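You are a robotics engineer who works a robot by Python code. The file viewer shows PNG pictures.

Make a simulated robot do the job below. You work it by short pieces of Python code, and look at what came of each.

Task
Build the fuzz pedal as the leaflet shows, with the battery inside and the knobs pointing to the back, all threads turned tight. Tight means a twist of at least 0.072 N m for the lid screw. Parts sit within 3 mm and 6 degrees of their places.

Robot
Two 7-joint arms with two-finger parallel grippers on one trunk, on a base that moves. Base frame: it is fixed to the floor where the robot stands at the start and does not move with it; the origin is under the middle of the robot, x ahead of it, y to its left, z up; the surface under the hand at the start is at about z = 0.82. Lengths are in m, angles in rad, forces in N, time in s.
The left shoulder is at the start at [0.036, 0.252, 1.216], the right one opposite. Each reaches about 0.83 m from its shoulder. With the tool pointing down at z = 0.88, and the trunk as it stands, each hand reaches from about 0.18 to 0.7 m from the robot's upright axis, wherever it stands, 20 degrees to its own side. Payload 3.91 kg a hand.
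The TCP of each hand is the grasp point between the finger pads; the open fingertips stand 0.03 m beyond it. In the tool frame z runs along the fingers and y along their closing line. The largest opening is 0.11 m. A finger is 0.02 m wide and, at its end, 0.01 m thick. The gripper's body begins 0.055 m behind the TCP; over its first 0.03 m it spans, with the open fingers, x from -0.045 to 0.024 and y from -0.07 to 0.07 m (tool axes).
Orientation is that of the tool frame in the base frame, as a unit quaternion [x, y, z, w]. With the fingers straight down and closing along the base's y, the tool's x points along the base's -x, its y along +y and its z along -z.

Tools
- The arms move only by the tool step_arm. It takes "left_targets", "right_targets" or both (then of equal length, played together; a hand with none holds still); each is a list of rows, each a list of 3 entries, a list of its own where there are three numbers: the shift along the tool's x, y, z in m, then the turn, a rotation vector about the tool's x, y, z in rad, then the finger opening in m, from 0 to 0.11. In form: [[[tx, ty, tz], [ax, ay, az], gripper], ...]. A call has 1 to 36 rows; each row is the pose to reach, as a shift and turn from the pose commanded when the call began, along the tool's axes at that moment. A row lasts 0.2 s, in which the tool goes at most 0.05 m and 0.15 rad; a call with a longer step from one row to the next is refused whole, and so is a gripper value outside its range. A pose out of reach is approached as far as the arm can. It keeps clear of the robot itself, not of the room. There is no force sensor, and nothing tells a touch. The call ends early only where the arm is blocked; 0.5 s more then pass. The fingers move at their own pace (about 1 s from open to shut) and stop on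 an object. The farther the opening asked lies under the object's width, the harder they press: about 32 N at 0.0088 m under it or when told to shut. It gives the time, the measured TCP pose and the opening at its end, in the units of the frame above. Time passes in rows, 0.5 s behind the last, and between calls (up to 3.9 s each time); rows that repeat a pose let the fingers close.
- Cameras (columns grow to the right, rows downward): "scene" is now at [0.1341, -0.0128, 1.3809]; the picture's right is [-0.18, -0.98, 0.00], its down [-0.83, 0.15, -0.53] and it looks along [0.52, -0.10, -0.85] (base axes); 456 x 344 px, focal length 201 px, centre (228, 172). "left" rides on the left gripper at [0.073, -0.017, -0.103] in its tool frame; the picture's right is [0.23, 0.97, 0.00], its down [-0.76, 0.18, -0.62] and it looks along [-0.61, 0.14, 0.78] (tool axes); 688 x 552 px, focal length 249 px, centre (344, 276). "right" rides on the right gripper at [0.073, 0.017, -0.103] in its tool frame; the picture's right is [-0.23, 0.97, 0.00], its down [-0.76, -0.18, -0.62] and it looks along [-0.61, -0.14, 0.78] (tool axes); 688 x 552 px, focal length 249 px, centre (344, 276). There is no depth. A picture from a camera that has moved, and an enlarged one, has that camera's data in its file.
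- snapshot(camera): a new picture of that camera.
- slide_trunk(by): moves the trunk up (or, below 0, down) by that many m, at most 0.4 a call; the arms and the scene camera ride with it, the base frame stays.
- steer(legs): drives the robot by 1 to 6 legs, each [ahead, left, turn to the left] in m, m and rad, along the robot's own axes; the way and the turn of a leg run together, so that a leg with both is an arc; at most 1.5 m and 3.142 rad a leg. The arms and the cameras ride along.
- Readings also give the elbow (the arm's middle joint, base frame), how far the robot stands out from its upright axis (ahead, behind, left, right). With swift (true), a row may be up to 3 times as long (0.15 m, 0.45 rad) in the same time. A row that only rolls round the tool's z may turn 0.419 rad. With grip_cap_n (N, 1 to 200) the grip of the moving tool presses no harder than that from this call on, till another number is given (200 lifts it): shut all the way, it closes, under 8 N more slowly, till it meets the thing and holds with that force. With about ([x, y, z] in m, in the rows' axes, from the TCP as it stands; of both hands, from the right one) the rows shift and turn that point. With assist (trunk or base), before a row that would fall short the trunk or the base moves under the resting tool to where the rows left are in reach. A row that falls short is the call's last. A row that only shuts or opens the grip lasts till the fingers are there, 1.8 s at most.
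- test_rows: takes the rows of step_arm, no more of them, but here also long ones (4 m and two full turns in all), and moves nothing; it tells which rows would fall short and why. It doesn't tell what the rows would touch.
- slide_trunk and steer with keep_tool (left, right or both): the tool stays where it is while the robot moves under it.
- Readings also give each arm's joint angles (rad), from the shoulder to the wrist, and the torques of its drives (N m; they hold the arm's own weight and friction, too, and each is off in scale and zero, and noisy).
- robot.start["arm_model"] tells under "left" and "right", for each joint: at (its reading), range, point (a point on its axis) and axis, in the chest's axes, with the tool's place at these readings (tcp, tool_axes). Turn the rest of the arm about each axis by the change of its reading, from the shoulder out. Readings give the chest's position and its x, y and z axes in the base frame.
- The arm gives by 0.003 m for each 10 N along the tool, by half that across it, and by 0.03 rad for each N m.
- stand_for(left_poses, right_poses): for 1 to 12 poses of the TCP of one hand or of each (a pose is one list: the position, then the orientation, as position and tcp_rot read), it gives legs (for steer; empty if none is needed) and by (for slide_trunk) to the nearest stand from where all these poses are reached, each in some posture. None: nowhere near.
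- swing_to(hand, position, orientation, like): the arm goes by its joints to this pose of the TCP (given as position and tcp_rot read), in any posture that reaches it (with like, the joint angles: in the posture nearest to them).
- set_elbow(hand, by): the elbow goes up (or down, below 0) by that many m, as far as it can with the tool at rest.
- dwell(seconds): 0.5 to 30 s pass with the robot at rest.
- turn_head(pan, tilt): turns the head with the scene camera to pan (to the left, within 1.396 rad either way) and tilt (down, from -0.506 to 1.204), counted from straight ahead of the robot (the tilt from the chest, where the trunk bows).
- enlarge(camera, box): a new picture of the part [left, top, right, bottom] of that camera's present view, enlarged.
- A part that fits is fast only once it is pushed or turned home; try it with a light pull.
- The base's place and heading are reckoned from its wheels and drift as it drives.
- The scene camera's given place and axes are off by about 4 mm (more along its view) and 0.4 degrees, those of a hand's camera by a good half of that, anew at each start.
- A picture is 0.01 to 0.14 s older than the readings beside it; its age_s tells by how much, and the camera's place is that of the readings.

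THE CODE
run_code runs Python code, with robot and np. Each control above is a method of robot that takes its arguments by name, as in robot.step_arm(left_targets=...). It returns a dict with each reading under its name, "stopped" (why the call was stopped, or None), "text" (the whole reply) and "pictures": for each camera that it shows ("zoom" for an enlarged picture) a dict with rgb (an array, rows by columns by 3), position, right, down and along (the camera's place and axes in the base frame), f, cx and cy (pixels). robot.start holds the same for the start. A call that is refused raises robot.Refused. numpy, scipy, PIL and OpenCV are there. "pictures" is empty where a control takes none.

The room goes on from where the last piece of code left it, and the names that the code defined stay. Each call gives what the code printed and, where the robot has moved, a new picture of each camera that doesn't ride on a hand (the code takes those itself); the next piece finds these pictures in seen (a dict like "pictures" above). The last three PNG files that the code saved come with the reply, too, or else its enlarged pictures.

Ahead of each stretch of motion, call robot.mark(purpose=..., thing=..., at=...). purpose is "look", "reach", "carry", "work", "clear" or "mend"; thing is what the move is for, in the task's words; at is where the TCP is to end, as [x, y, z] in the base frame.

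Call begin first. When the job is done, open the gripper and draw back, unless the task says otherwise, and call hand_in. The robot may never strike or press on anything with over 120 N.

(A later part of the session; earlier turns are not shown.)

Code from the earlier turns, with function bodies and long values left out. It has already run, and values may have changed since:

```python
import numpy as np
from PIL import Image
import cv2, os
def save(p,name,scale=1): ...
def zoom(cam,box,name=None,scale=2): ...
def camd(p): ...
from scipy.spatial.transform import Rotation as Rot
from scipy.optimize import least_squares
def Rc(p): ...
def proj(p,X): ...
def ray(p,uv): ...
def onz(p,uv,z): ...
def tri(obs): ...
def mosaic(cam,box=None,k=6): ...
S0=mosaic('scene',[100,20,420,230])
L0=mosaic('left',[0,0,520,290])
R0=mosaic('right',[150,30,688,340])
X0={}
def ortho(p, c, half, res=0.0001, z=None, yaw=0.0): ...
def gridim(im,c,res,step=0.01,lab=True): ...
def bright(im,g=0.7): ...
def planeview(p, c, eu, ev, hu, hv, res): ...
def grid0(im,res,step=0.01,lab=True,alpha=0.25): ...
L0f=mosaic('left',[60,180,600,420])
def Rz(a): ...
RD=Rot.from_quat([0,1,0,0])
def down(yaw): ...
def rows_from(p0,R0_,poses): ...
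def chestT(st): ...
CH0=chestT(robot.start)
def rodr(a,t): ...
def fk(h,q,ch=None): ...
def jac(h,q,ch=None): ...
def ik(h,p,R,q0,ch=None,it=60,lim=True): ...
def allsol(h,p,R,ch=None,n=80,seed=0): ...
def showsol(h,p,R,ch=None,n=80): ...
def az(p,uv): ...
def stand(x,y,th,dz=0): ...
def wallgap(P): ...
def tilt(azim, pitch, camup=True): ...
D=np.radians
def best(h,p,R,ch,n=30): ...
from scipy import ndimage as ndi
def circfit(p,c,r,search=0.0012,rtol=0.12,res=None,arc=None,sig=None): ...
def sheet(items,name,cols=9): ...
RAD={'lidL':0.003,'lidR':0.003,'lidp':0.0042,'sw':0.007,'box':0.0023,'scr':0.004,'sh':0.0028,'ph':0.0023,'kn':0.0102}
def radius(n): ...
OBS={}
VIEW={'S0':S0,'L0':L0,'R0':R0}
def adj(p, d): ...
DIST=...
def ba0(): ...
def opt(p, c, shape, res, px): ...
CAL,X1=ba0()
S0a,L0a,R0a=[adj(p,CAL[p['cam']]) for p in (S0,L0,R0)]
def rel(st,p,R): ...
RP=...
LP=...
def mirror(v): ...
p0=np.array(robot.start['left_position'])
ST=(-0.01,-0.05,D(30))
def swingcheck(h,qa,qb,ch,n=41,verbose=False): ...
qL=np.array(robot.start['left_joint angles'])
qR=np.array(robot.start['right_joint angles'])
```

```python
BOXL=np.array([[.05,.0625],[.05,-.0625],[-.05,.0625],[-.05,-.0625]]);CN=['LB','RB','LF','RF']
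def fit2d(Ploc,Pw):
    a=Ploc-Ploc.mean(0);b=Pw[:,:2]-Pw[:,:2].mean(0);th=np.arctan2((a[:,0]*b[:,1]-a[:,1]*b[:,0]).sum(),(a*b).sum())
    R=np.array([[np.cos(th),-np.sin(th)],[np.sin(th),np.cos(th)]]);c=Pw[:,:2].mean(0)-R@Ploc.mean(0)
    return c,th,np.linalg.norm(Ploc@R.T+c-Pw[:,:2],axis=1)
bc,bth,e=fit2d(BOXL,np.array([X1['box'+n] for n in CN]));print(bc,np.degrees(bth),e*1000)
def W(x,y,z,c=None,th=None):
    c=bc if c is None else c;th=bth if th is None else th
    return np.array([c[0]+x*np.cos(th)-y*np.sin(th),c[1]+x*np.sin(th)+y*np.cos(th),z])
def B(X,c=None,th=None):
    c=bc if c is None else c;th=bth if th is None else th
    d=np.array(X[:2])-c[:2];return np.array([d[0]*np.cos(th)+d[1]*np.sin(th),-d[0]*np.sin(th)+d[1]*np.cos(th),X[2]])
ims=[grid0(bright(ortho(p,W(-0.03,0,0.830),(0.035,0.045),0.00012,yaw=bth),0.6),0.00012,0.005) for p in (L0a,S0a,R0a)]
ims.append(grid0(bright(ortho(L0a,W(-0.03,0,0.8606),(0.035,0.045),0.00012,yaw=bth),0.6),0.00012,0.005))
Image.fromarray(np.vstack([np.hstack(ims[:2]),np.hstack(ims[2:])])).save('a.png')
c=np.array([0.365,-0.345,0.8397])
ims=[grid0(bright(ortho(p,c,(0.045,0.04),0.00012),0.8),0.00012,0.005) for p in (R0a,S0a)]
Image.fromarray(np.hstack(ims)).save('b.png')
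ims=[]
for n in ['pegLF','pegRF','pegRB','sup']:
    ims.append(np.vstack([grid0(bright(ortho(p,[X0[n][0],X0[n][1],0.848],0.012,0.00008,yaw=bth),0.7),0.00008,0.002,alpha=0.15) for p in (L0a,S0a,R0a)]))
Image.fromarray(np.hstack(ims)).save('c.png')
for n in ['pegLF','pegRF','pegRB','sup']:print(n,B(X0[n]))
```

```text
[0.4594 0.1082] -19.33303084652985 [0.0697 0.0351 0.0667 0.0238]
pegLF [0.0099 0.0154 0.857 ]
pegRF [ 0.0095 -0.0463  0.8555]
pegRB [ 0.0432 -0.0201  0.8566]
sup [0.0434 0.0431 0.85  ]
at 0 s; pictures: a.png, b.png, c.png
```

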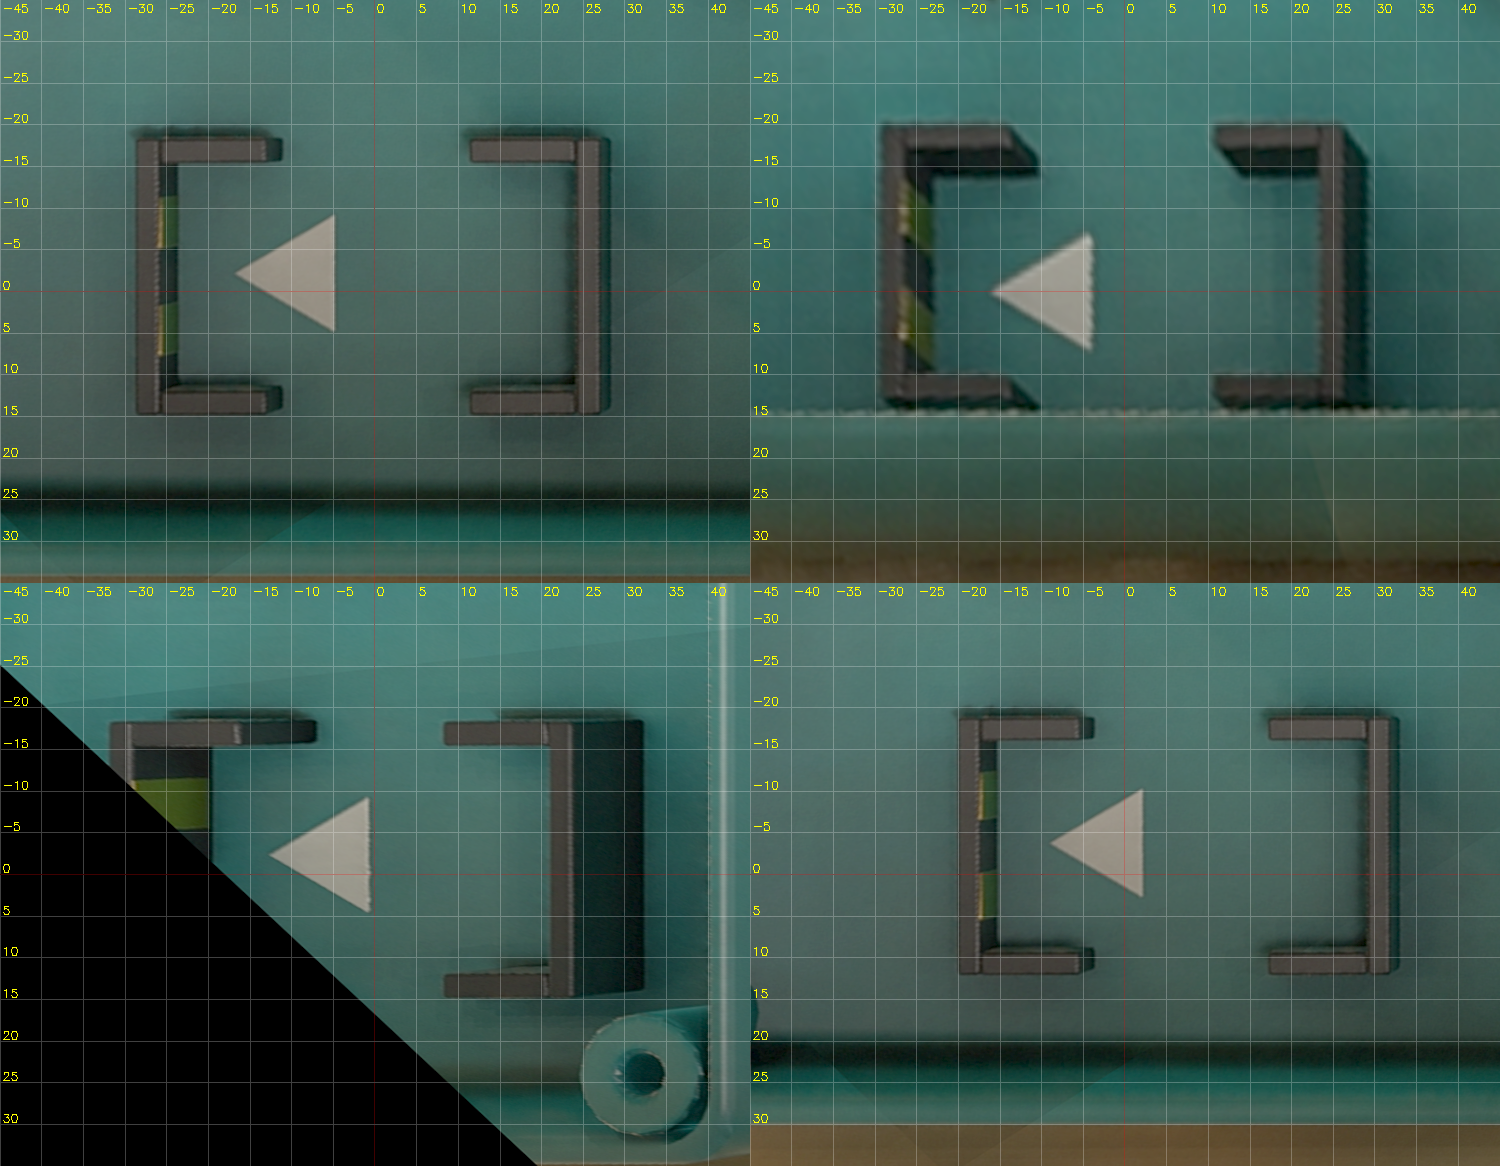

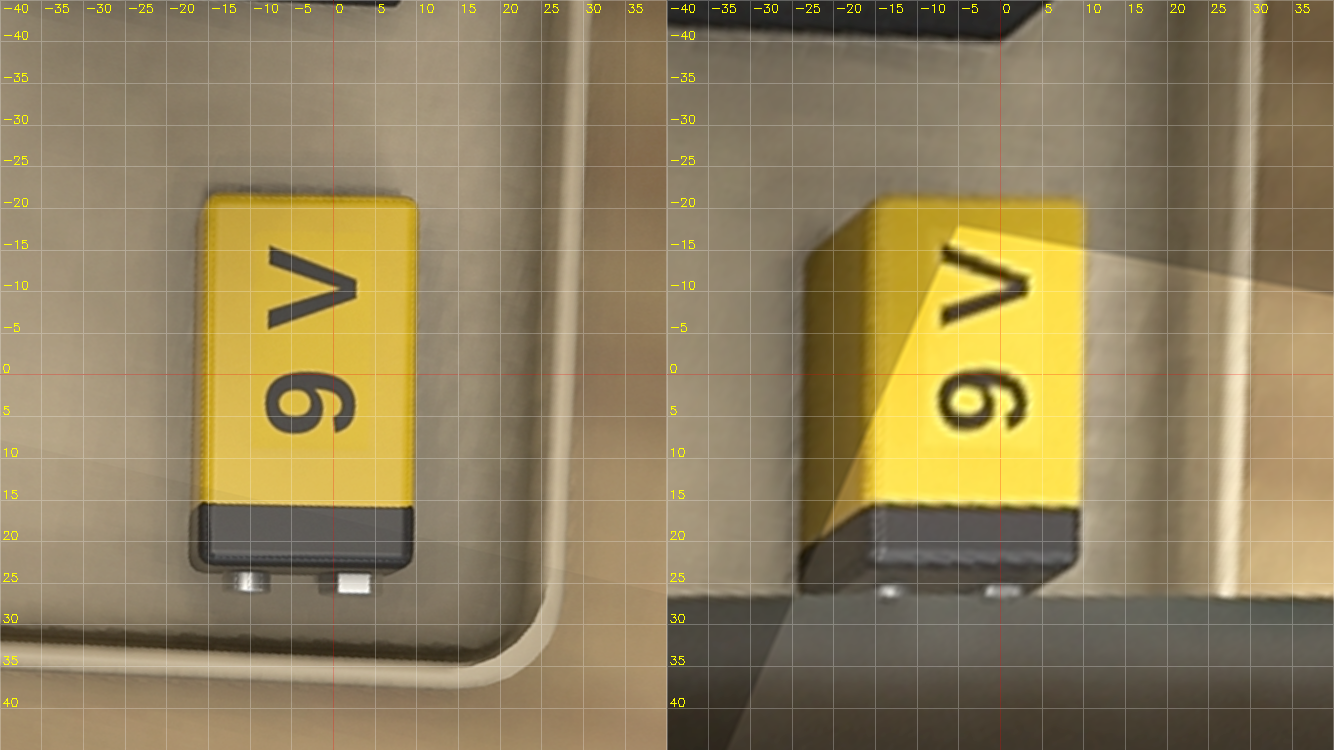

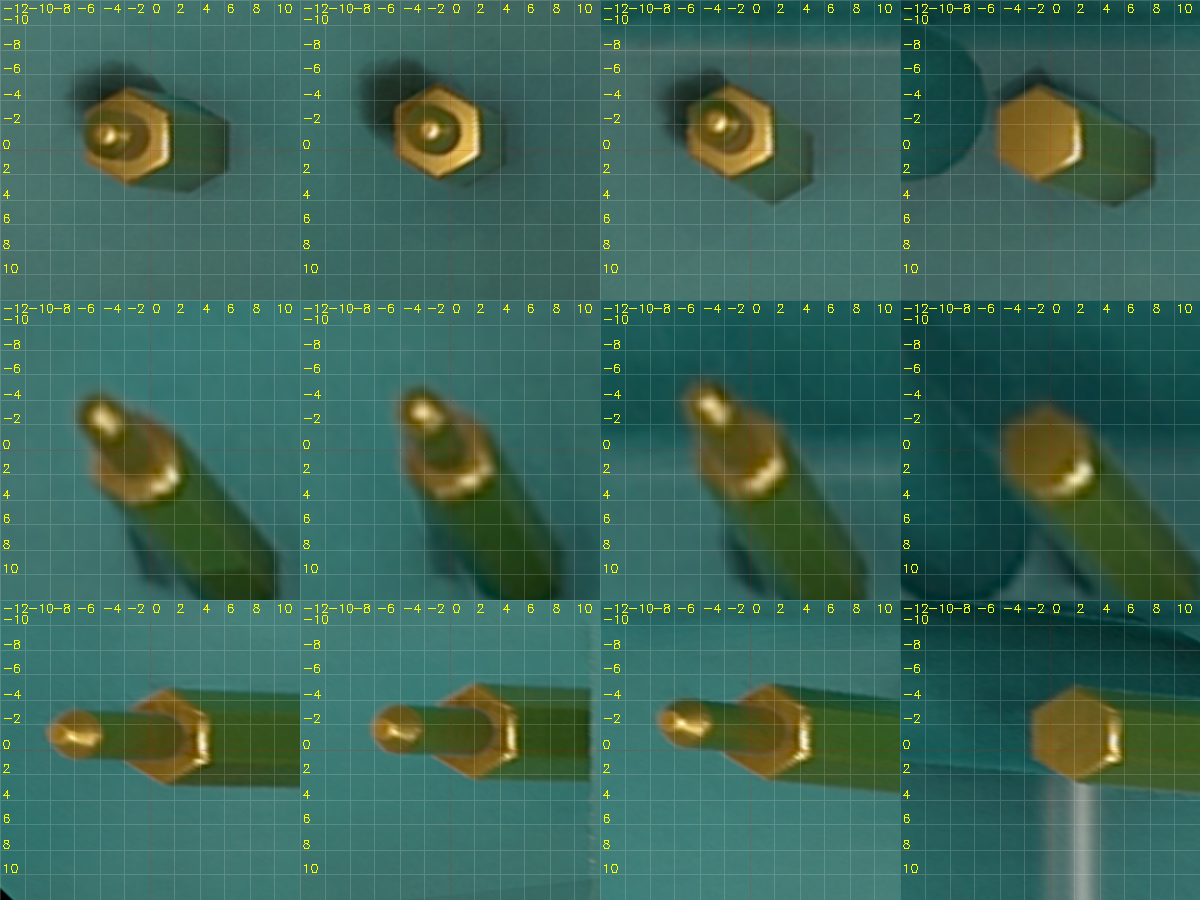

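```python
from scipy.spatial.transform import Slerp
ST_={'last':robot.start}
CMD={h:[np.array(robot.start[h+'_position'],float),Rot.from_quat(robot.start[h+'_tcp_rot']),0.11] for h in ('left','right')}
LOG=[]
def meas(h,st=None):
    st=st or ST_['last'];return np.array(st[h+'_position'],float),Rot.from_quat(st[h+'_tcp_rot'])
def note(r,hs=('right',)):
    ST_['last']=r;LOG.append({k:v for k,v in r.items() if k!='pictures'})
    if r.get('stopped'):print('STOPPED',r['stopped'])
    extra=[l for l in r['text'].split('\n') if l.split(':')[0] not in robot.start]
    if extra: print('TEXT',extra)
    for h in hs:
        p,R=meas(h);q=np.array(r[h+'_joint angles'])
        print('t=%.1f'%r['time_s'],h,p,'err mm',((p-CMD[h][0])*1000).round(1),'mrad',((R*CMD[h][1].inv()).as_rotvec()*1000).round(1),'g',r[h+'_grip_width'])
        print('   q',q,'elbow',r[h+'_elbow'],'tq',r[h+'_joint torques'])
def plan(start,wps,v=0.045,w=0.135,sm=2.0):
    # wps: (p,R,g[,v[,w]]); gives a list of (p,R,g), one per row, corners rounded and ends eased
    P=[np.array(start[0],float)];Rs=[start[1]];G=[];T=[0.0]
    for wp in wps:
        p=P[-1] if wp[0] is None else np.array(wp[0],float);R=Rs[-1] if wp[1] is None else wp[1]
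        g=(G[-1] if G else start[2]) if wp[2] is None else wp[2]
        vv=wp[3] if len(wp)>3 and wp[3] else v;ww=wp[4] if len(wp)>4 else w
        T.append(T[-1]+max(np.linalg.norm(p-P[-1])/vv,(Rs[-1].inv()*R).magnitude()/ww,1e-3));P.append(p);Rs.append(R);G.append(g)
    T=np.array(T);P=np.array(P);sl=Slerp(T,Rot.concatenate(Rs));n=max(1,int(np.ceil(T[-1]+sm-1e-6)));out=[]
    for i in range(1,n+1):
        t=i*(T[-1]+sm)/n;ts=np.clip(t-np.linspace(0,sm,21),0,T[-1])
        p=np.array([np.interp(ts,T,P[:,k]).mean() for k in range(3)]);R=sl(ts).mean()
        k=int(np.clip(np.searchsorted(T,t-sm/2-0.5)-1,0,len(G)-1));out.append((p,R,G[k]))
    out[-1]=(P[-1],Rs[-1],G[-1]);return out
def torows(h,poses):
    p0,R0_,g=CMD[h];rows=[];prev=np.zeros(3)
    for p,R,g in poses:
        rv=(R0_.inv()*R).as_rotvec();a=np.linalg.norm(rv)
        if a>1e-6: rv=min([rv/a*(a+2*np.pi*k) for k in (-2,-1,0,1)],key=lambda x:np.linalg.norm(x-prev))
        prev=rv;rows.append([[float(x) for x in R0_.inv().apply(np.array(p)-p0)],[float(x) for x in rv],float(g)])
    return rows
def play(left=None,right=None,test=False,**kw):
    H={h:list(x) for h,x in (('left',left),('right',right)) if x is not None};n=max(len(x) for x in H.values())
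    for h in H: H[h]+=[H[h][-1]]*(n-len(H[h]))
    if test:
        k=int(np.ceil(n/36));t=robot.test_rows(**{h+'_targets':torows(h,x[::-1][::k][::-1]) for h,x in H.items()})['text'];print(n,'rows:',t);return t
    nc=int(np.ceil(n/36));m=int(np.ceil(n/nc))
    for i in range(0,n,m):
        r=robot.step_arm(**{h+'_targets':torows(h,x[i:i+m]) for h,x in H.items()},**kw)
        for h,x in H.items(): CMD[h]=list(x[i:i+m][-1])
        note(r,tuple(H))
        if r.get('stopped') or 'short' in r['text']: print(r['text']);break
    return r
def go(h,wps,test=False,v=0.045,w=0.135,sm=2.0,**kw):
    return play(**{h:plan(CMD[h],wps,v,w,sm)},test=test,**kw)
def grip(h,g,**kw):
    return play(**{h:[(CMD[h][0],CMD[h][1],g)]},**kw)
def swing(h,p,R,like):
    r=robot.swing_to(hand=h,position=[float(x) for x in p],orientation=[float(x) for x in R.as_quat()],like=[float(x) for x in like])
    CMD[h]=[np.array(p,float),R,CMD[h][2]];note(r,(h,));return r
def mark(purpose,thing,at): robot.mark(purpose=purpose,thing=thing,at=[round(float(x),4) for x in at])
pb=np.array([0.3627,-0.3415,0.925]);Rb=down(D(-1.0))
s=[x for x in allsol('right',pb,Rb,None,120) if x[0][5]<0 and x[0][1]<1.57];s.sort(key=lambda x:x[1][2])
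for q,e,mg in s[::max(1,len(s)//10)]:print(q.round(2),e.round(3),round(mg,2),swingcheck('right',qR,q,CH0))
```

```text
[ 0.54  0.84 -0.24  2.17  0.99 -2.    0.67] [ 0.12  -0.496  1.002] 0.01 {'dev': np.float64(0.128), 'sink': np.float64(0.0), 'gap': np.float64(0.845), 'L': np.float64(0.363), 'ymin': np.float64(-0.453)}
[ 0.55  0.86 -0.26  2.17  1.   -1.98  0.68] [ 0.121 -0.499  1.006] 0.02 {'dev': np.float64(0.128), 'sink': np.float64(0.0), 'gap': np.float64(0.845), 'L': np.float64(0.362), 'ymin': np.float64(-0.452)}
[ 0.56  0.88 -0.28  2.17  1.02 -1.96  0.7 ] [ 0.121 -0.504  1.012] 0.04 {'dev': np.float64(0.127), 'sink': np.float64(0.0), 'gap': np.float64(0.845), 'L': np.float64(0.361), 'ymin': np.float64(-0.451)}
[ 0.6   0.96 -0.37  2.17  1.08 -1.88  0.75] [ 0.124 -0.52   1.034] 0.12 {'dev': np.float64(0.125), 'sink': np.float64(0.0), 'gap': np.float64(0.845), 'L': np.float64(0.357), 'ymin': np.float64(-0.449)}
[ 0.83  1.15 -0.7   2.17  1.2  -1.67  0.85] [ 0.135 -0.549  1.095] 0.34 {'dev': np.float64(0.127), 'sink': np.float64(0.0), 'gap': np.float64(0.845), 'L': np.float64(0.358), 'ymin': np.float64(-0.45)}
[ 0.87  1.17 -0.75  2.17  1.21 -1.65  0.86] [ 0.136 -0.551  1.102] 0.34 {'dev': np.float64(0.128), 'sink': np.float64(0.0), 'gap': np.float64(0.845), 'L': np.float64(0.359), 'ymin': np.float64(-0.451)}
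[ 1.1   1.24 -1.04  2.17  1.27 -1.54  0.89] [ 0.144 -0.559  1.135] 0.34 {'dev': np.float64(0.133), 'sink': np.float64(0.0), 'gap': np.float64(0.845), 'L': np.float64(0.369), 'ymin': np.float64(-0.455)}
[ 2.24  1.18 -2.35  2.17  1.43 -1.13  0.99] [ 0.182 -0.552  1.249] 0.21 {'dev': np.float64(0.141), 'sink': np.float64(0.001), 'gap': np.float64(0.845), 'L': np.float64(0.401), 'ymin': np.float64(-0.459)}
[ 2.33  1.14 -2.47  2.17  1.45 -1.08  0.99] [ 0.187 -0.547  1.264] 0.1 {'dev': np.float64(0.137), 'sink': np.float64(0.002), 'gap': np.float64(0.845), 'L': np.float64(0.411), 'ymin': np.float64(-0.456)}
[ 2.4   1.1  -2.56  2.17  1.48 -1.02  1.  ] [ 0.193 -0.542  1.278] 0.01 {'dev': np.float64(0.134), 'sink': np.float64(0.003), 'gap': np.float64(0.845), 'L': np.float64(0.423), 'ymin': np.float64(-0.453)}
[ 2.37 -0.4   2.52  2.17 -1.6  -0.72 -1.51] [ 0.324 -0.139  1.344] 0.0 {'dev': np.float64(0.699), 'sink': np.float64(0.051), 'gap': np.float64(0.466), 'L': np.float64(2.116), 'ymin': np.float64(-0.785)}
[ 2.37 -0.4   2.52  2.17 -1.6  -0.72 -1.51] [ 0.324 -0.14   1.345] 0.0 {'dev': np.float64(0.7), 'sink': np.float64(0.052), 'gap': np.float64(0.467), 'L': np.float64(2.119), 'ymin': np.float64(-0.784)}
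[ 2.4  -0.36  2.56  2.17 -1.63 -0.68 -1.51] [ 0.324 -0.15   1.354] 0.01 {'dev': np.float64(0.71), 'sink': np.float64(0.056), 'gap': np.float64(0.477), 'L': np.float64(2.155), 'ymin': np.float64(-0.779)}
[ 2.4  -0.36  2.57  2.17 -1.63 -0.67 -1.51] [ 0.324 -0.151  1.355] 0.0 {'dev': np.float64(0.711), 'sink': np.float64(0.057), 'gap': np.float64(0.479), 'L': np.float64(2.161), 'ymin': np.float64(-0.778)}
at 0 s; pictures: none, as the robot has not moved
```

```python
qb=np.array([0.87,1.17,-0.75,2.17,1.21,-1.65,0.86])
print(swingcheck('right',qR,qb,CH0,verbose=True))
mark('reach','battery',pb)
r=swing('right',pb,Rb,qb)
print(r['text'])
def snap(cam):
    p=robot.snapshot(camera=cam)['pictures'][cam];p['cam']=cam;return p
p=snap('right');save(p,'a.png',1.5)
tp,tR=meas('right');print('cam in tool',tR.inv().apply(p['position']-tp),tR.inv().apply(Rc(p).T))
print('cam in cmd',Rb.inv().apply(p['position']-pb))
print('fk',fk('right',r['right_joint angles'],chestT(r))[0])
```

```text
[-0.15  2.26  0.5   2.1   2.1  -1.24  0.77] tcp [ 0.389 -0.314  1.129] wr [ 0.388 -0.314  1.319] elb [ 0.158 -0.5    1.406] gap 0.845 z [ 0.  0. -1.]
[-0.05  2.15  0.38  2.11  2.01 -1.28  0.78] tcp [ 0.382 -0.362  1.123] wr [ 0.378 -0.358  1.313] elb [ 0.129 -0.525  1.387] gap 0.873 z [ 0.02 -0.02 -1.  ]
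[ 0.05  2.04  0.25  2.11  1.92 -1.32  0.78] tcp [ 0.371 -0.401  1.109] wr [ 0.366 -0.395  1.299] elb [ 0.104 -0.546  1.362] gap 0.897 z [ 0.03 -0.03 -1.  ]
[ 0.16  1.93  0.13  2.12  1.83 -1.36  0.79] tcp [ 0.359 -0.429  1.089] wr [ 0.354 -0.424  1.279] elb [ 0.084 -0.562  1.332] gap 0.916 z [ 0.03 -0.03 -1.  ]
[ 0.26  1.83  0.    2.13  1.74 -1.4   0.8 ] tcp [ 0.349 -0.446  1.064] wr [ 0.346 -0.442  1.254] elb [ 0.071 -0.575  1.298] gap 0.93 z [ 0.02 -0.02 -1.  ]
[ 0.36  1.72 -0.12  2.13  1.65 -1.44  0.81] tcp [ 0.341 -0.451  1.036] wr [ 0.341 -0.45   1.226] elb [ 0.064 -0.583  1.262] gap 0.939 z [ 0.   -0.01 -1.  ]
[ 0.46  1.61 -0.25  2.14  1.56 -1.48  0.82] tcp [ 0.338 -0.446  1.007] wr [ 0.34  -0.447  1.197] elb [ 0.065 -0.586  1.225] gap 0.941 z [-0.01  0.01 -1.  ]
[ 0.56  1.5  -0.37  2.15  1.48 -1.53  0.83] tcp [ 0.34  -0.431  0.98 ] wr [ 0.343 -0.434  1.17 ] elb [ 0.074 -0.584  1.189] gap 0.939 z [-0.02  0.02 -1.  ]
[ 0.67  1.39 -0.5   2.16  1.39 -1.57  0.84] tcp [ 0.345 -0.408  0.957] wr [ 0.349 -0.412  1.147] elb [ 0.089 -0.577  1.156] gap 0.93 z [-0.02  0.02 -1.  ]
[ 0.77  1.28 -0.62  2.16  1.3  -1.61  0.85] tcp [ 0.353 -0.378  0.938] wr [ 0.356 -0.38   1.128] elb [ 0.11  -0.566  1.127] gap 0.917 z [-0.02  0.01 -1.  ]
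[ 0.87  1.17 -0.75  2.17  1.21 -1.65  0.86] tcp [ 0.364 -0.344  0.926] wr [ 0.363 -0.343  1.116] elb [ 0.136 -0.551  1.103] gap 0.899 z [ 0.   -0.01 -1.  ]
{'dev': np.float64(0.127), 'sink': np.float64(0.0), 'gap': np.float64(0.845), 'L': np.float64(0.358), 'ymin': np.float64(-0.451)}
t=3.1 right [ 0.3633 -0.3413  0.9251] err mm [0.6 0.2 0.1] mrad [-2.   0.   3.5] g 0.11
   q [ 0.873  1.168 -0.756  2.168  1.215 -1.648  0.852] elbow [0.14, -0.5508, 1.1019] tq [10.46, 9.54, 7.35, 1.9, 0.06, 0.29, -0.04]
time_s: 3.1
left_position: [0.4946, 0.0373, 1.1646]
left_tcp_rot: [0.0, 1.0, 0.0, 0.0]
left_grip_width: 0.11
left_joint angles: [2.573, 0.124, -2.196, 1.421, 2.377, -1.288, 0.944]
left_joint torques: [12.06, 2.91, 8.18, -6.61, 0.12, 0.02, 0.23]
left_elbow: [0.2996, 0.2682, 1.4165]
right_position: [0.3633, -0.3413, 0.9251]
right_tcp_rot: [0.007, 1.0, -0.001, 0.0]
right_grip_width: 0.11
right_joint angles: [0.873, 1.168, -0.756, 2.168, 1.215, -1.648, 0.852]
right_joint torques: [10.46, 9.54, 7.35, 1.9, 0.06, 0.29, -0.04]
right_elbow: [0.14, -0.5508, 1.1019]
trunk travel left (down, up): [-0.471, 0.044]
robot x, y, heading: [0.001, -0.0008, -0.002]
stands out: [0.547, 0.28, 0.344, 0.628]
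chest position: [0.0178, -0.0008, 1.2218]
chest axes: [[0.9562, 0.0, -0.2926], [0.0, 1.0, 0.0], [0.2926, 0.0, 0.9562]]
head pan, tilt: [-0.183, 1.009]
cam in tool [ 0.073   0.017  -0.1019] [[-0.229   0.9734 -0.0003]
 [-0.7633 -0.1798 -0.6205]
 [-0.6041 -0.1418  0.7842]]
cam in cmd [ 0.0725  0.0171 -0.102 ]
fk [ 0.3634 -0.3424  0.9252]
at 3 s; pictures: scene, a.png
```

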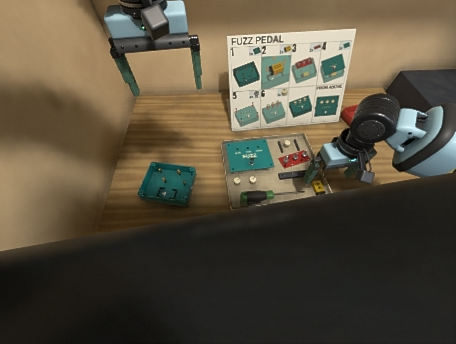

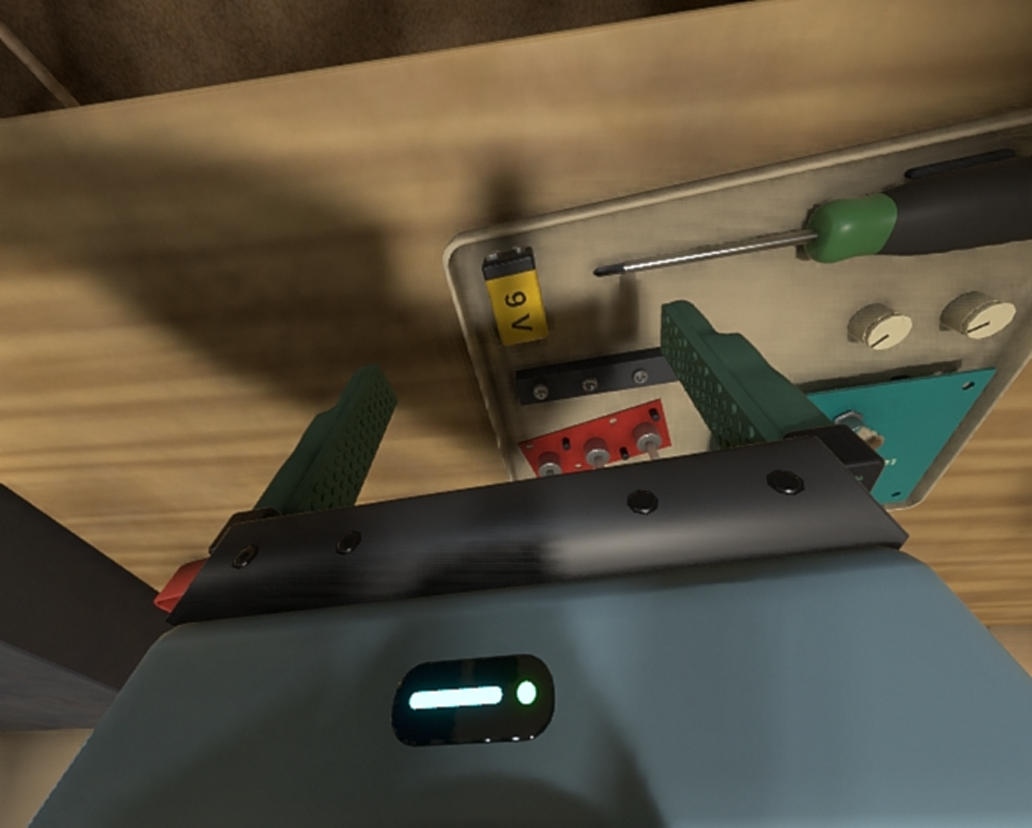

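```python
R1=mosaic('right',[190,80,688,340])
zoom('scene',[284,78,348,128],'c.png',2)
print('left cam now',snap('left')['position'],L0['position'],'scene',snap('scene')['position'],S0['position'])
# nominal mount (camera axes in the tool frame)
def mountnom(h):
    s=1 if h=='right' else -1
    M=np.array([[-0.2259*s,0.9742,0],[-0.7628,-0.1769*s,-0.622],[-0.606,-0.1405*s,0.783]]).T
    U,S,Vt=np.linalg.svd(M);return np.array([0.0727,0.0168*s,-0.103]),U@Vt
for p,h,st in [(R0,'right',robot.start),(R1,'right',ST_['last']),(L0,'left',robot.start)]:
    tp,tR=meas(h,st);print(tR.inv().apply(p['position']-tp),tR.inv().apply(Rc(p).T).ravel())
def toolcam(p,h,d=None):
    t,M=mountnom(h);q=dict(p);q['position']=t;q['right'],q['down'],q['along']=M.T
    return q if d is None else adj(q,d)
ims=[]
for d in (None,CAL['right']):
    q=toolcam(R1,'right',d)
    ims.append(grid0(bright(planeview(q,[0.01,0,0.01],[0,1,0],[0,0,1],0.075,0.025,0.0001)),0.0001,0.005))
Image.fromarray(np.vstack(ims)).save('a.png')
save(R1,'b.png',0.5)
```

```text
left cam now [0.4219 0.0206 1.2652] [0.4219 0.0206 1.2655] scene [ 0.1338 -0.0128  1.3811] [ 0.1341 -0.0128  1.3809]
[ 0.0725  0.0164 -0.104 ] [-0.2279  0.9737  0.0002 -0.7618 -0.1781 -0.6228 -0.6064 -0.1421  0.7824]
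[ 0.073   0.017  -0.1019] [-0.229   0.9734 -0.0003 -0.7633 -0.1798 -0.6205 -0.6041 -0.1418  0.7842]
[ 0.0728 -0.0167 -0.1006] [ 0.2264  0.974   0.0005 -0.7617  0.1774 -0.6231 -0.607   0.1407  0.7821]
at 3 s; pictures: c.png, a.png, b.png
```

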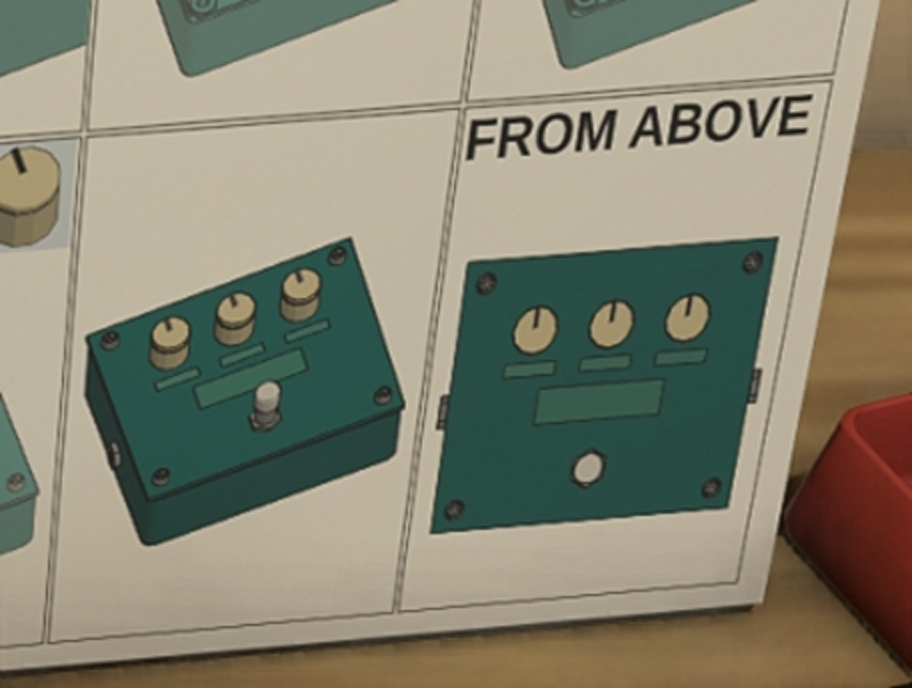

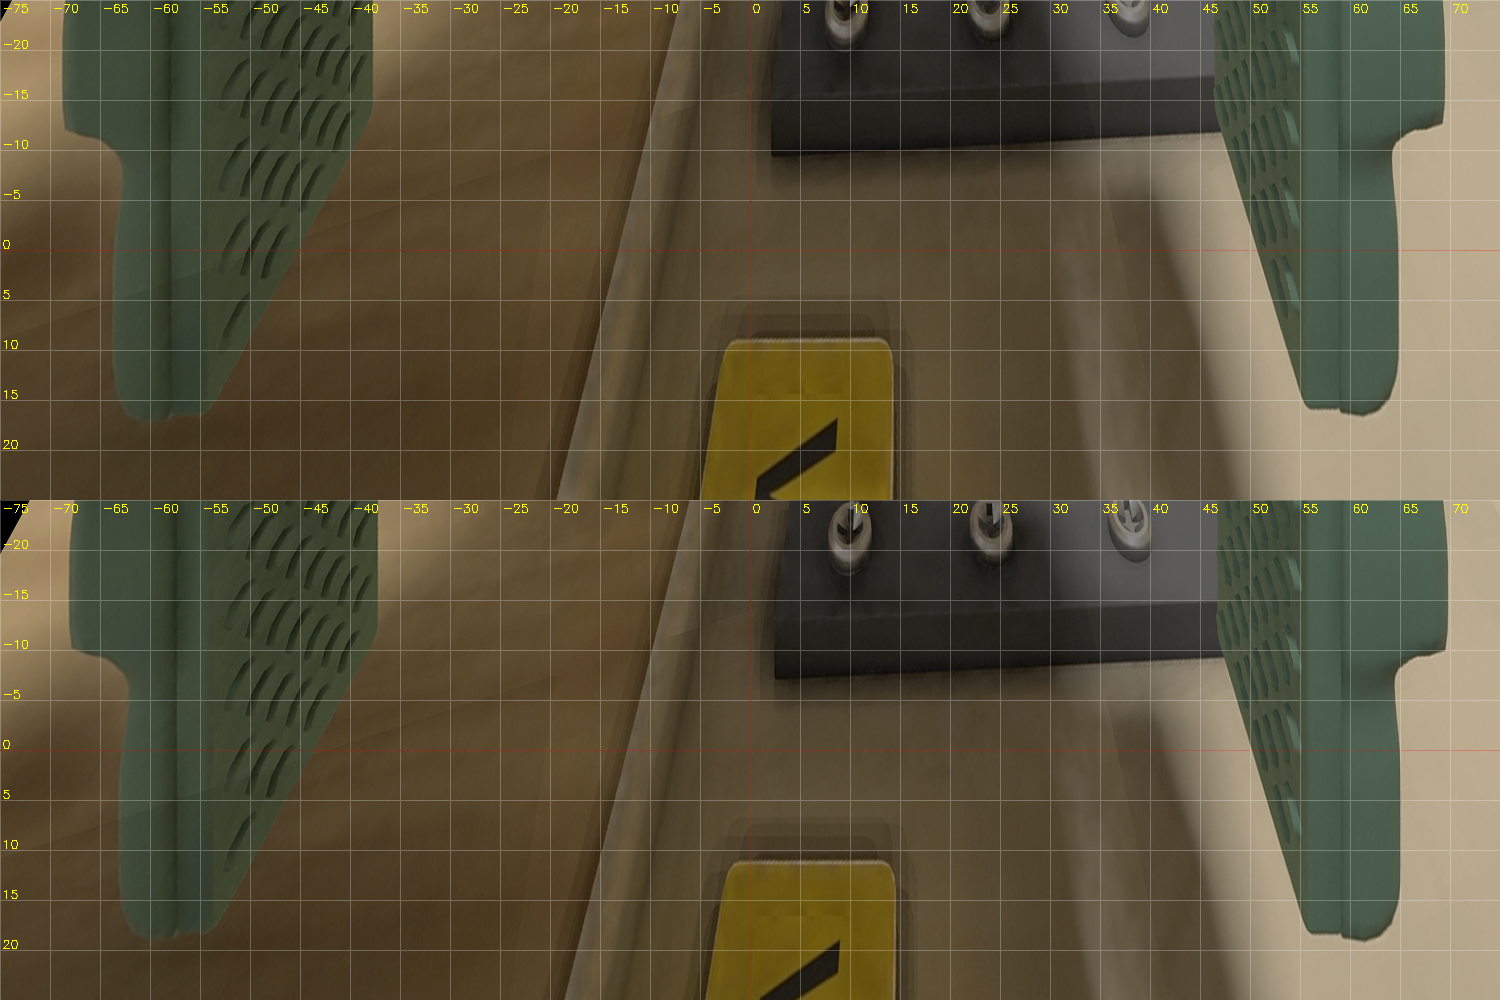

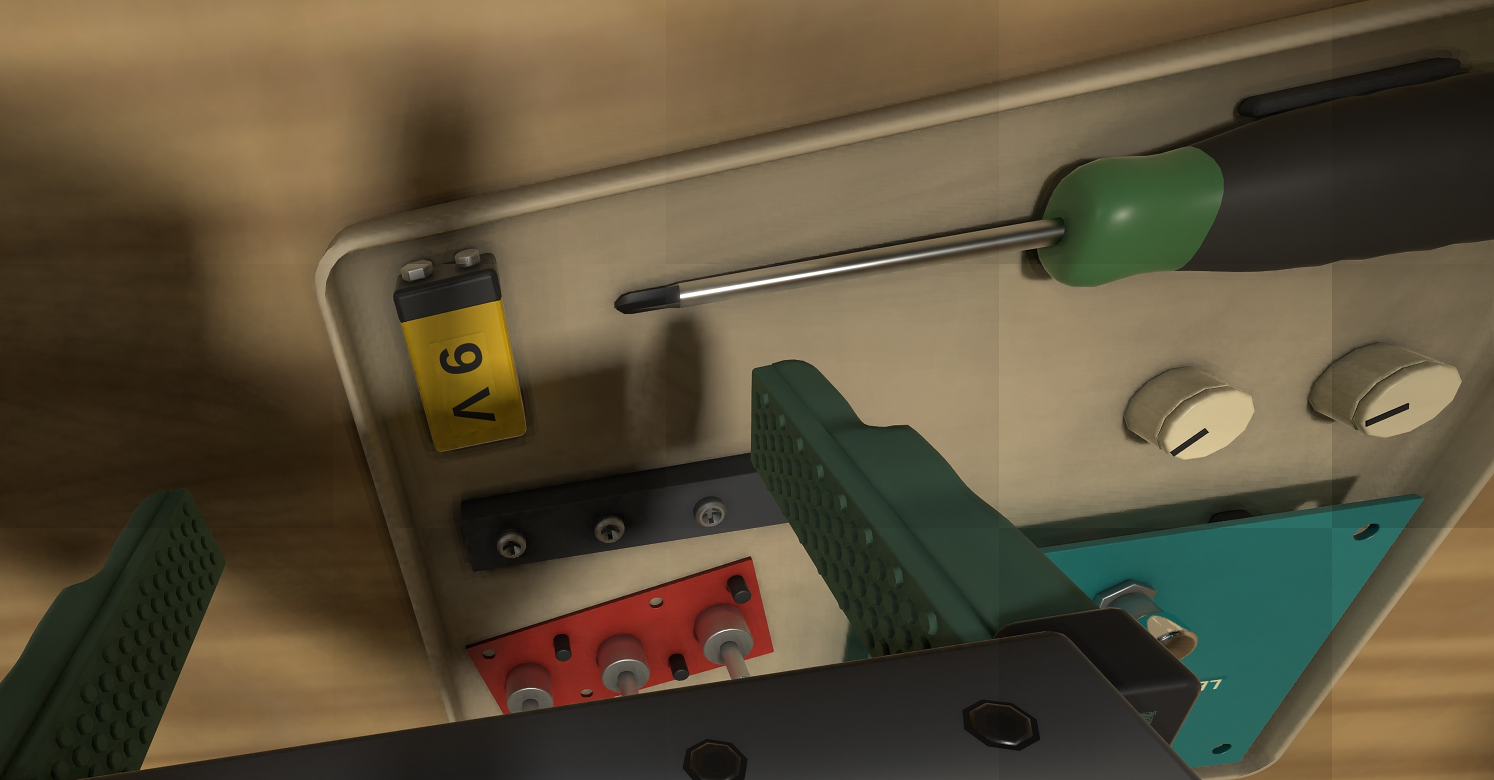

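```python
def edgepts(p,A,Bp,n=30,srch=25,sig=1.5,feat=None):
    a,b=proj(p,A),proj(p,Bp);t=(b-a)/np.linalg.norm(b-a);nn=np.array([-t[1],t[0]])
    s=np.linspace(0,1,n);k=np.arange(-srch,srch+0.01,0.25)
    out=[]
    for si in s:
        base=a+(b-a)*si
        P=base+k[:,None,None]*nn+np.arange(-3,3.1)[None,:,None]*t-0.5
        v=cv2.remap(p['rgb'],P[...,0].astype(np.float32),P[...,1].astype(np.float32),cv2.INTER_LINEAR).astype(float).mean(1)
        if feat is not None: v=feat(v)
        g=np.linalg.norm(np.atleast_2d(ndi.gaussian_filter1d(v,sig*4,axis=0,order=1).T).T,axis=1);g[:8]=0;g[-8:]=0
        out.append(base+k[g.argmax()]*nn)
    out=np.array(out);d=(out-a)@nn
    keep=np.ones(n,bool)
    for it in range(4):
        co=np.polyfit(s[keep],d[keep],1) if it else [0,np.median(d)];r=d-np.polyval(co,s);keep=np.abs(r)<max(0.8,2.5*np.median(np.abs(r)))
    return out[keep]
grn=lambda v:(v[:,1]-v[:,0])/(v.sum(1)+20)
FL={}
vis=[]
for h,P in (('right',R0),('left',L0f)):
    q=toolcam(P,h,CAL[h]);FL[h]=[];im=bright(P['rgb']).copy()
    for s in (1,-1):
        for nm,A,Bp in [('tip',[0.007,s*0.055,0.03],[-0.007,s*0.055,0.03]),('far',[-0.01,s*0.055,0.025],[-0.01,s*0.055,-0.02])]:
            pts=edgepts(q,A,Bp,feat=grn);FL[h].append((nm,s,np.array(A),np.array(Bp),(pts-[q['cx'],q['cy']])/q['f']))
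            for u in pts:cv2.circle(im,(int(u[0]),int(u[1])),2,(255,0,255),-1)
            cv2.line(im,tuple(proj(q,A).astype(int)),tuple(proj(q,Bp).astype(int)),(255,255,0),1)
        u=proj(q,[0,s*0.055,0.01]).astype(int);vis.append(cv2.copyMakeBorder(im,400,400,400,400,0)[u[1]+100:u[1]+700,u[0]+100:u[0]+700])
Image.fromarray(np.vstack([np.hstack(vis[:2]),np.hstack(vis[2:])])).save('a.png')
```

```text
at 3 s; pictures: a.png
```

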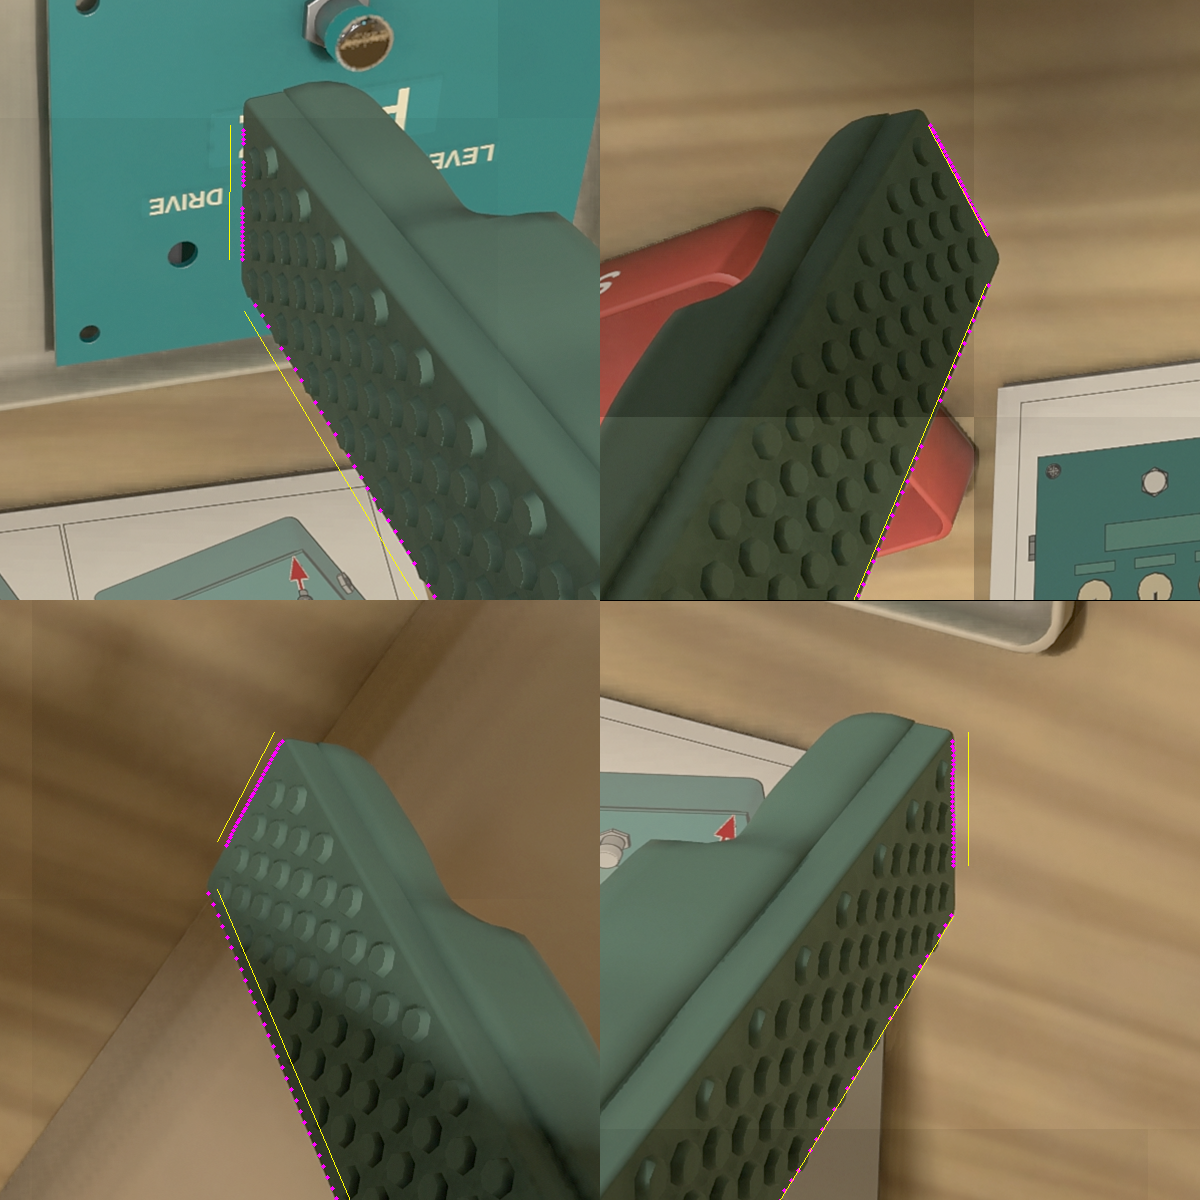

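```python
VIEW['R1']=R1
def observe(v,names,search=0.002,Xs=None,P=None,fname='a.png',rad=None):
    Xs=Xs or X1;P=P or adj(VIEW[v],CAL[VIEW[v]['cam']]);items=[]
    for n in names:
        X,rr,vis=circfit(P,Xs[n],(rad or {}).get(n) or radius(n),search=search,rtol=0.08);OBS[(v,n)]=proj(P,X);items.append(('%s %.1f'%(n,rr*2000),vis))
        print(n,((X-Xs[n])*1000).round(2)[:2],end='; ')
    print();sheet(items,fname,10)
RAD['scr']=0.00372
X1['scr3']=X1['scr2']+(X1['scr2']-X1['scr1']);X1['scr4']=X1['scr3']+(X1['scr2']-X1['scr1'])
observe('R1',['lidLF','lidLB','scr2','scr3','scr4','phLF','phRF','phRB','kn1','kn2'],search=0.0025)
```

```text
lidLF [-2.46 -1.12]; lidLB [-3.33 -1.03]; scr2 [-1.87  0.66]; scr3 [-1.59  0.32]; scr4 [-2.19  1.64]; phLF [-1.95  0.84]; phRF [-2.   1.3]; phRB [-2.27  1.11]; kn1 [-1.86 -0.74]; kn2 [-1.89 -0.38];
at 3 s; pictures: a.png
```

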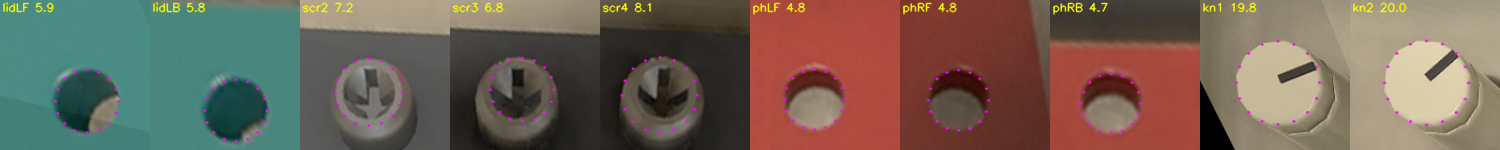

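```python
for k in [('R1','scr2'),('R1','scr3'),('R1','scr4'),('R0','phLF'),('R0','phRF'),('R0','phRB')]: OBS.pop(k,None)
GROUPS=['lid','box','kn','sh','ph','scr']
EPOCH={v:0 for v in VIEW}
def epochT(p,e):  # reckoned frame -> world of the start
    R=Rz(e[2]).as_matrix();q=dict(p);piv=np.array([0.45,0,0]);q['position']=R@(np.array(p['position'])-piv)+piv+[e[0],e[1],0]
    for k in ('right','down','along'):q[k]=R@np.array(p[k])
    return q
def ba(verbose=True,sp=0.0006,sr=0.0012):
    global CAL,VP,FPAR,EP
    views=[v for v in VIEW if any(k[0]==v for k in OBS)]
    names=[n for n in X1 if sum((v,n) in OBS for v in views)>=2]
    cams=['scene','left','right'];ne=max(EPOCH.values());nv=len(views);o1=21+3*ne;o2=o1+6*nv
    def unpack(x): return {c:x[6*i:6*i+6] for i,c in enumerate(cams)},x[18:21],[np.zeros(3)]+[x[21+3*i:24+3*i] for i in range(ne)],{v:x[o1+6*i:o1+6*i+6] for i,v in enumerate(views)},{n:x[o2+3*i:o2+3*i+3] for i,n in enumerate(names)}
    ob={v:[n for n in names if (v,n) in OBS] for v in views};uv={v:np.array([OBS[(v,n)] for n in ob[v]]) for v in views}
    lite={v:{k:VIEW[v][k] for k in VIEW[v] if k!='rgb'} for v in views}
    def f(x):
        C,fp,E,Vn,X=unpack(x);r=[]
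        for v in views:
            p=epochT(adj(adj(lite[v],Vn[v]),C[lite[v]['cam']]),E[EPOCH[v]])
            if ob[v]:
                Xv=np.array([X[n] for n in ob[v]]);dist=np.linalg.norm(Xv-p['position'],axis=1)
                sig=np.hypot(0.4,0.00006*p['f']/dist)
                r+=list(((proj(p,Xv)-uv[v])/sig[:,None]).ravel())
            r+=list(Vn[v][:3]/sp)+list(Vn[v][3:]/sr)
        for c in cams:
            s=1 if c=='scene' else 0.55
            r+=list(C[c][:3]/(0.003*s))+list(C[c][3:]/(0.005*s))
        for h in FL:
            q=toolcam(dict(f=1,cx=0,cy=0),h,C[h])
            for nm,s,A,Bp,pts in FL[h]:
                d=np.array([-fp[1] if nm=='far' else 0,s*fp[0],fp[2] if nm=='tip' else 0])
                a,b=proj(q,A+d),proj(q,Bp+d);t=(b-a)/np.linalg.norm(b-a);r+=list(((pts-a)@np.array([-t[1],t[0]]))*1490/3.0)
        r+=list((fp-[0.0003,0,0])/[0.0004,0.0005,0.0003])
        for e in E[1:]: r+=list(e/[0.02,0.02,0.05])
        for g in GROUPS:
            z=np.array([X[n][2] for n in names if n.startswith(g)])
            if len(z): r+=list((z-z.mean())/0.0001)
        for a,b,d in DIST: r.append((np.linalg.norm(X[a]-X[b])-d)/0.0002)
        return np.array(r)
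    x0=np.r_[np.concatenate([CAL[c] for c in cams]),np.zeros(3+3*ne+6*nv),np.concatenate([X1[n] for n in names])]
    s=least_squares(f,x0,x_scale=0.001,method='lm');s=least_squares(f,s.x,x_scale=0.001,loss='soft_l1',f_scale=1.5,max_nfev=15);C,fp,E,Vn,X=unpack(s.x)
    sd=np.sqrt(np.diag(np.linalg.inv(s.jac.T@s.jac)));CAL=C;FPAR=fp;EP=E;X1.update(X)
    VP={v:epochT(adj(adj(VIEW[v],Vn[v]),C[VIEW[v]['cam']]),E[EPOCH[v]]) for v in views}
    print('rms',np.sqrt(np.mean(s.fun**2)).round(3),'finger',fp*1000,'epochs',[e*1000 for e in E[1:]])
    for i,c in enumerate(cams):print(c,(C[c]*1000).round(2),(sd[6*i:6*i+6]*1000).round(2))
    for v in views:
        e=np.linalg.norm(proj(VP[v],np.array([X[n] for n in ob[v]]))-uv[v],axis=1) if ob[v] else np.zeros(1)
        print(v,(Vn[v]*1000).round(2),'px',e.mean().round(2),e.max().round(2),ob[v][e.argmax()] if ob[v] else '')
    if verbose:
        for i,n in enumerate(names):print(n,X[n],(sd[o2+3*i:o2+3*i+3]*1000).round(2))
ba()
```

```text
rms 0.279 finger [ 0.4777  0.1321 -0.0575] epochs []
scene [ 1.28  3.62 -3.04  3.35  2.45 -0.65] [1.28 1.42 1.18 2.17 2.01 1.56]
left [ 0.09 -0.09 -0.19 -1.07 -0.01  1.7 ] [0.25 0.47 0.9  1.63 1.4  0.81]
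right [-0.35 -1.35  2.17 -0.65 -0.19 -2.21] [0.23 0.46 0.89 1.4  1.29 0.82]
S0 [ 0.05  0.11 -0.1   0.18  0.13 -0.04] px 0.18 0.54 boxRF
L0 [-0.22  0.73 -0.21 -0.26 -0.45 -0.07] px 0.12 0.57 sw
R0 [ 0.49 -0.99  0.65  0.68 -0.   -0.41] px 0.17 0.83 sw
R1 [-0.34  0.15 -0.26 -0.63 -0.02 -0.33] px 0.1 0.2 kn1
lidLB [ 0.5742 -0.1009  0.8419] [0.86 0.5  0.94]
lidRB [ 0.5683 -0.2257  0.8419] [0.85 0.5  0.93]
lidLF [ 0.4743 -0.0962  0.8419] [0.84 0.46 0.93]
lidRF [ 0.4685 -0.2211  0.8419] [0.82 0.46 0.93]
lidpL [ 0.551  -0.1263  0.8419] [0.85 0.49 0.94]
lidpM [ 0.5494 -0.1623  0.8419] [0.85 0.5  0.94]
lidpR [ 0.5476 -0.1983  0.8419] [0.84 0.49 0.93]
sw [ 0.4849 -0.1592  0.8643] [0.82 0.46 0.94]
boxLB [0.5266 0.1507 0.8595] [0.92 0.53 0.95]
boxRB [0.4853 0.0328 0.8595] [0.86 0.48 0.94]
boxLF [0.4323 0.1839 0.8595] [0.93 0.52 0.95]
boxRF [0.391  0.0659 0.8595] [0.87 0.49 0.95]
scr1 [ 0.427  -0.2516  0.8382] [0.82 0.46 0.95]
scr2 [ 0.4256 -0.2816  0.8382] [0.83 0.47 0.95]
shL [ 0.4817 -0.278   0.8543] [0.83 0.48 0.94]
shM [ 0.4875 -0.3135  0.8543] [0.83 0.49 0.94]
shR [ 0.4934 -0.349   0.8543] [0.84 0.52 0.95]
phLF [ 0.4677 -0.2986  0.824 ] [0.84 0.48 0.97]
phRF [ 0.478  -0.3608  0.824 ] [0.86 0.52 0.98]
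phRB [ 0.5072 -0.3285  0.824 ] [0.86 0.51 0.98]
kn1 [ 0.4329 -0.1007  0.8387] [0.83 0.46 0.92]
kn2 [ 0.4277 -0.15    0.8386] [0.82 0.45 0.93]
kn3 [ 0.5509 -0.3068  0.8387] [0.87 0.57 0.93]
at 3 s; pictures: none, as the robot has not moved
```

```python
def toolpose(P,h):
    # TCP pose that belongs to a calibrated camera pose
    q=toolcam(dict(f=1,cx=0,cy=0),h,CAL[h]);M=Rc(q);R=Rc(P)@M.T
    return np.array(P['position'])-R@q['position'],Rot.from_matrix(R)
def cal(p): return adj(p,CAL[p['cam']])
def yawof(R):
    x=R.apply([1,0,0]);return np.degrees(np.arctan2(-x[1],-x[0]))
for v in ('R0','R1'):
    tp,tR=toolpose(VP[v],'right');print(v,tp,yawof(tR),tR.apply([0,0,1]))
c=np.array([0.362,-0.342,0.8385])
ims=[grid0(bright(ortho(VP[v],c,(0.04,0.04),0.00011),0.7),0.00011,0.005) for v in ('R1','R0')]
Image.fromarray(np.hstack(ims)).save('a.png')
c=np.array([0.366,-0.18,0.838])
ims=[grid0(bright(ortho(VP[v],c,(0.04,0.13),0.00018),0.7),0.00018,0.01) for v in ('R1','R0','S0')]
Image.fromarray(np.vstack(ims)).save('b.png')
```

```text
R0 [ 0.3881 -0.3135  1.1286] -0.09790071071107513 [ 0.0002 -0.0006 -1.    ]
R1 [ 0.3627 -0.3416  0.9242] -0.9690725215611946 [-0.0013 -0.0016 -1.    ]
at 3 s; pictures: a.png, b.png
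```

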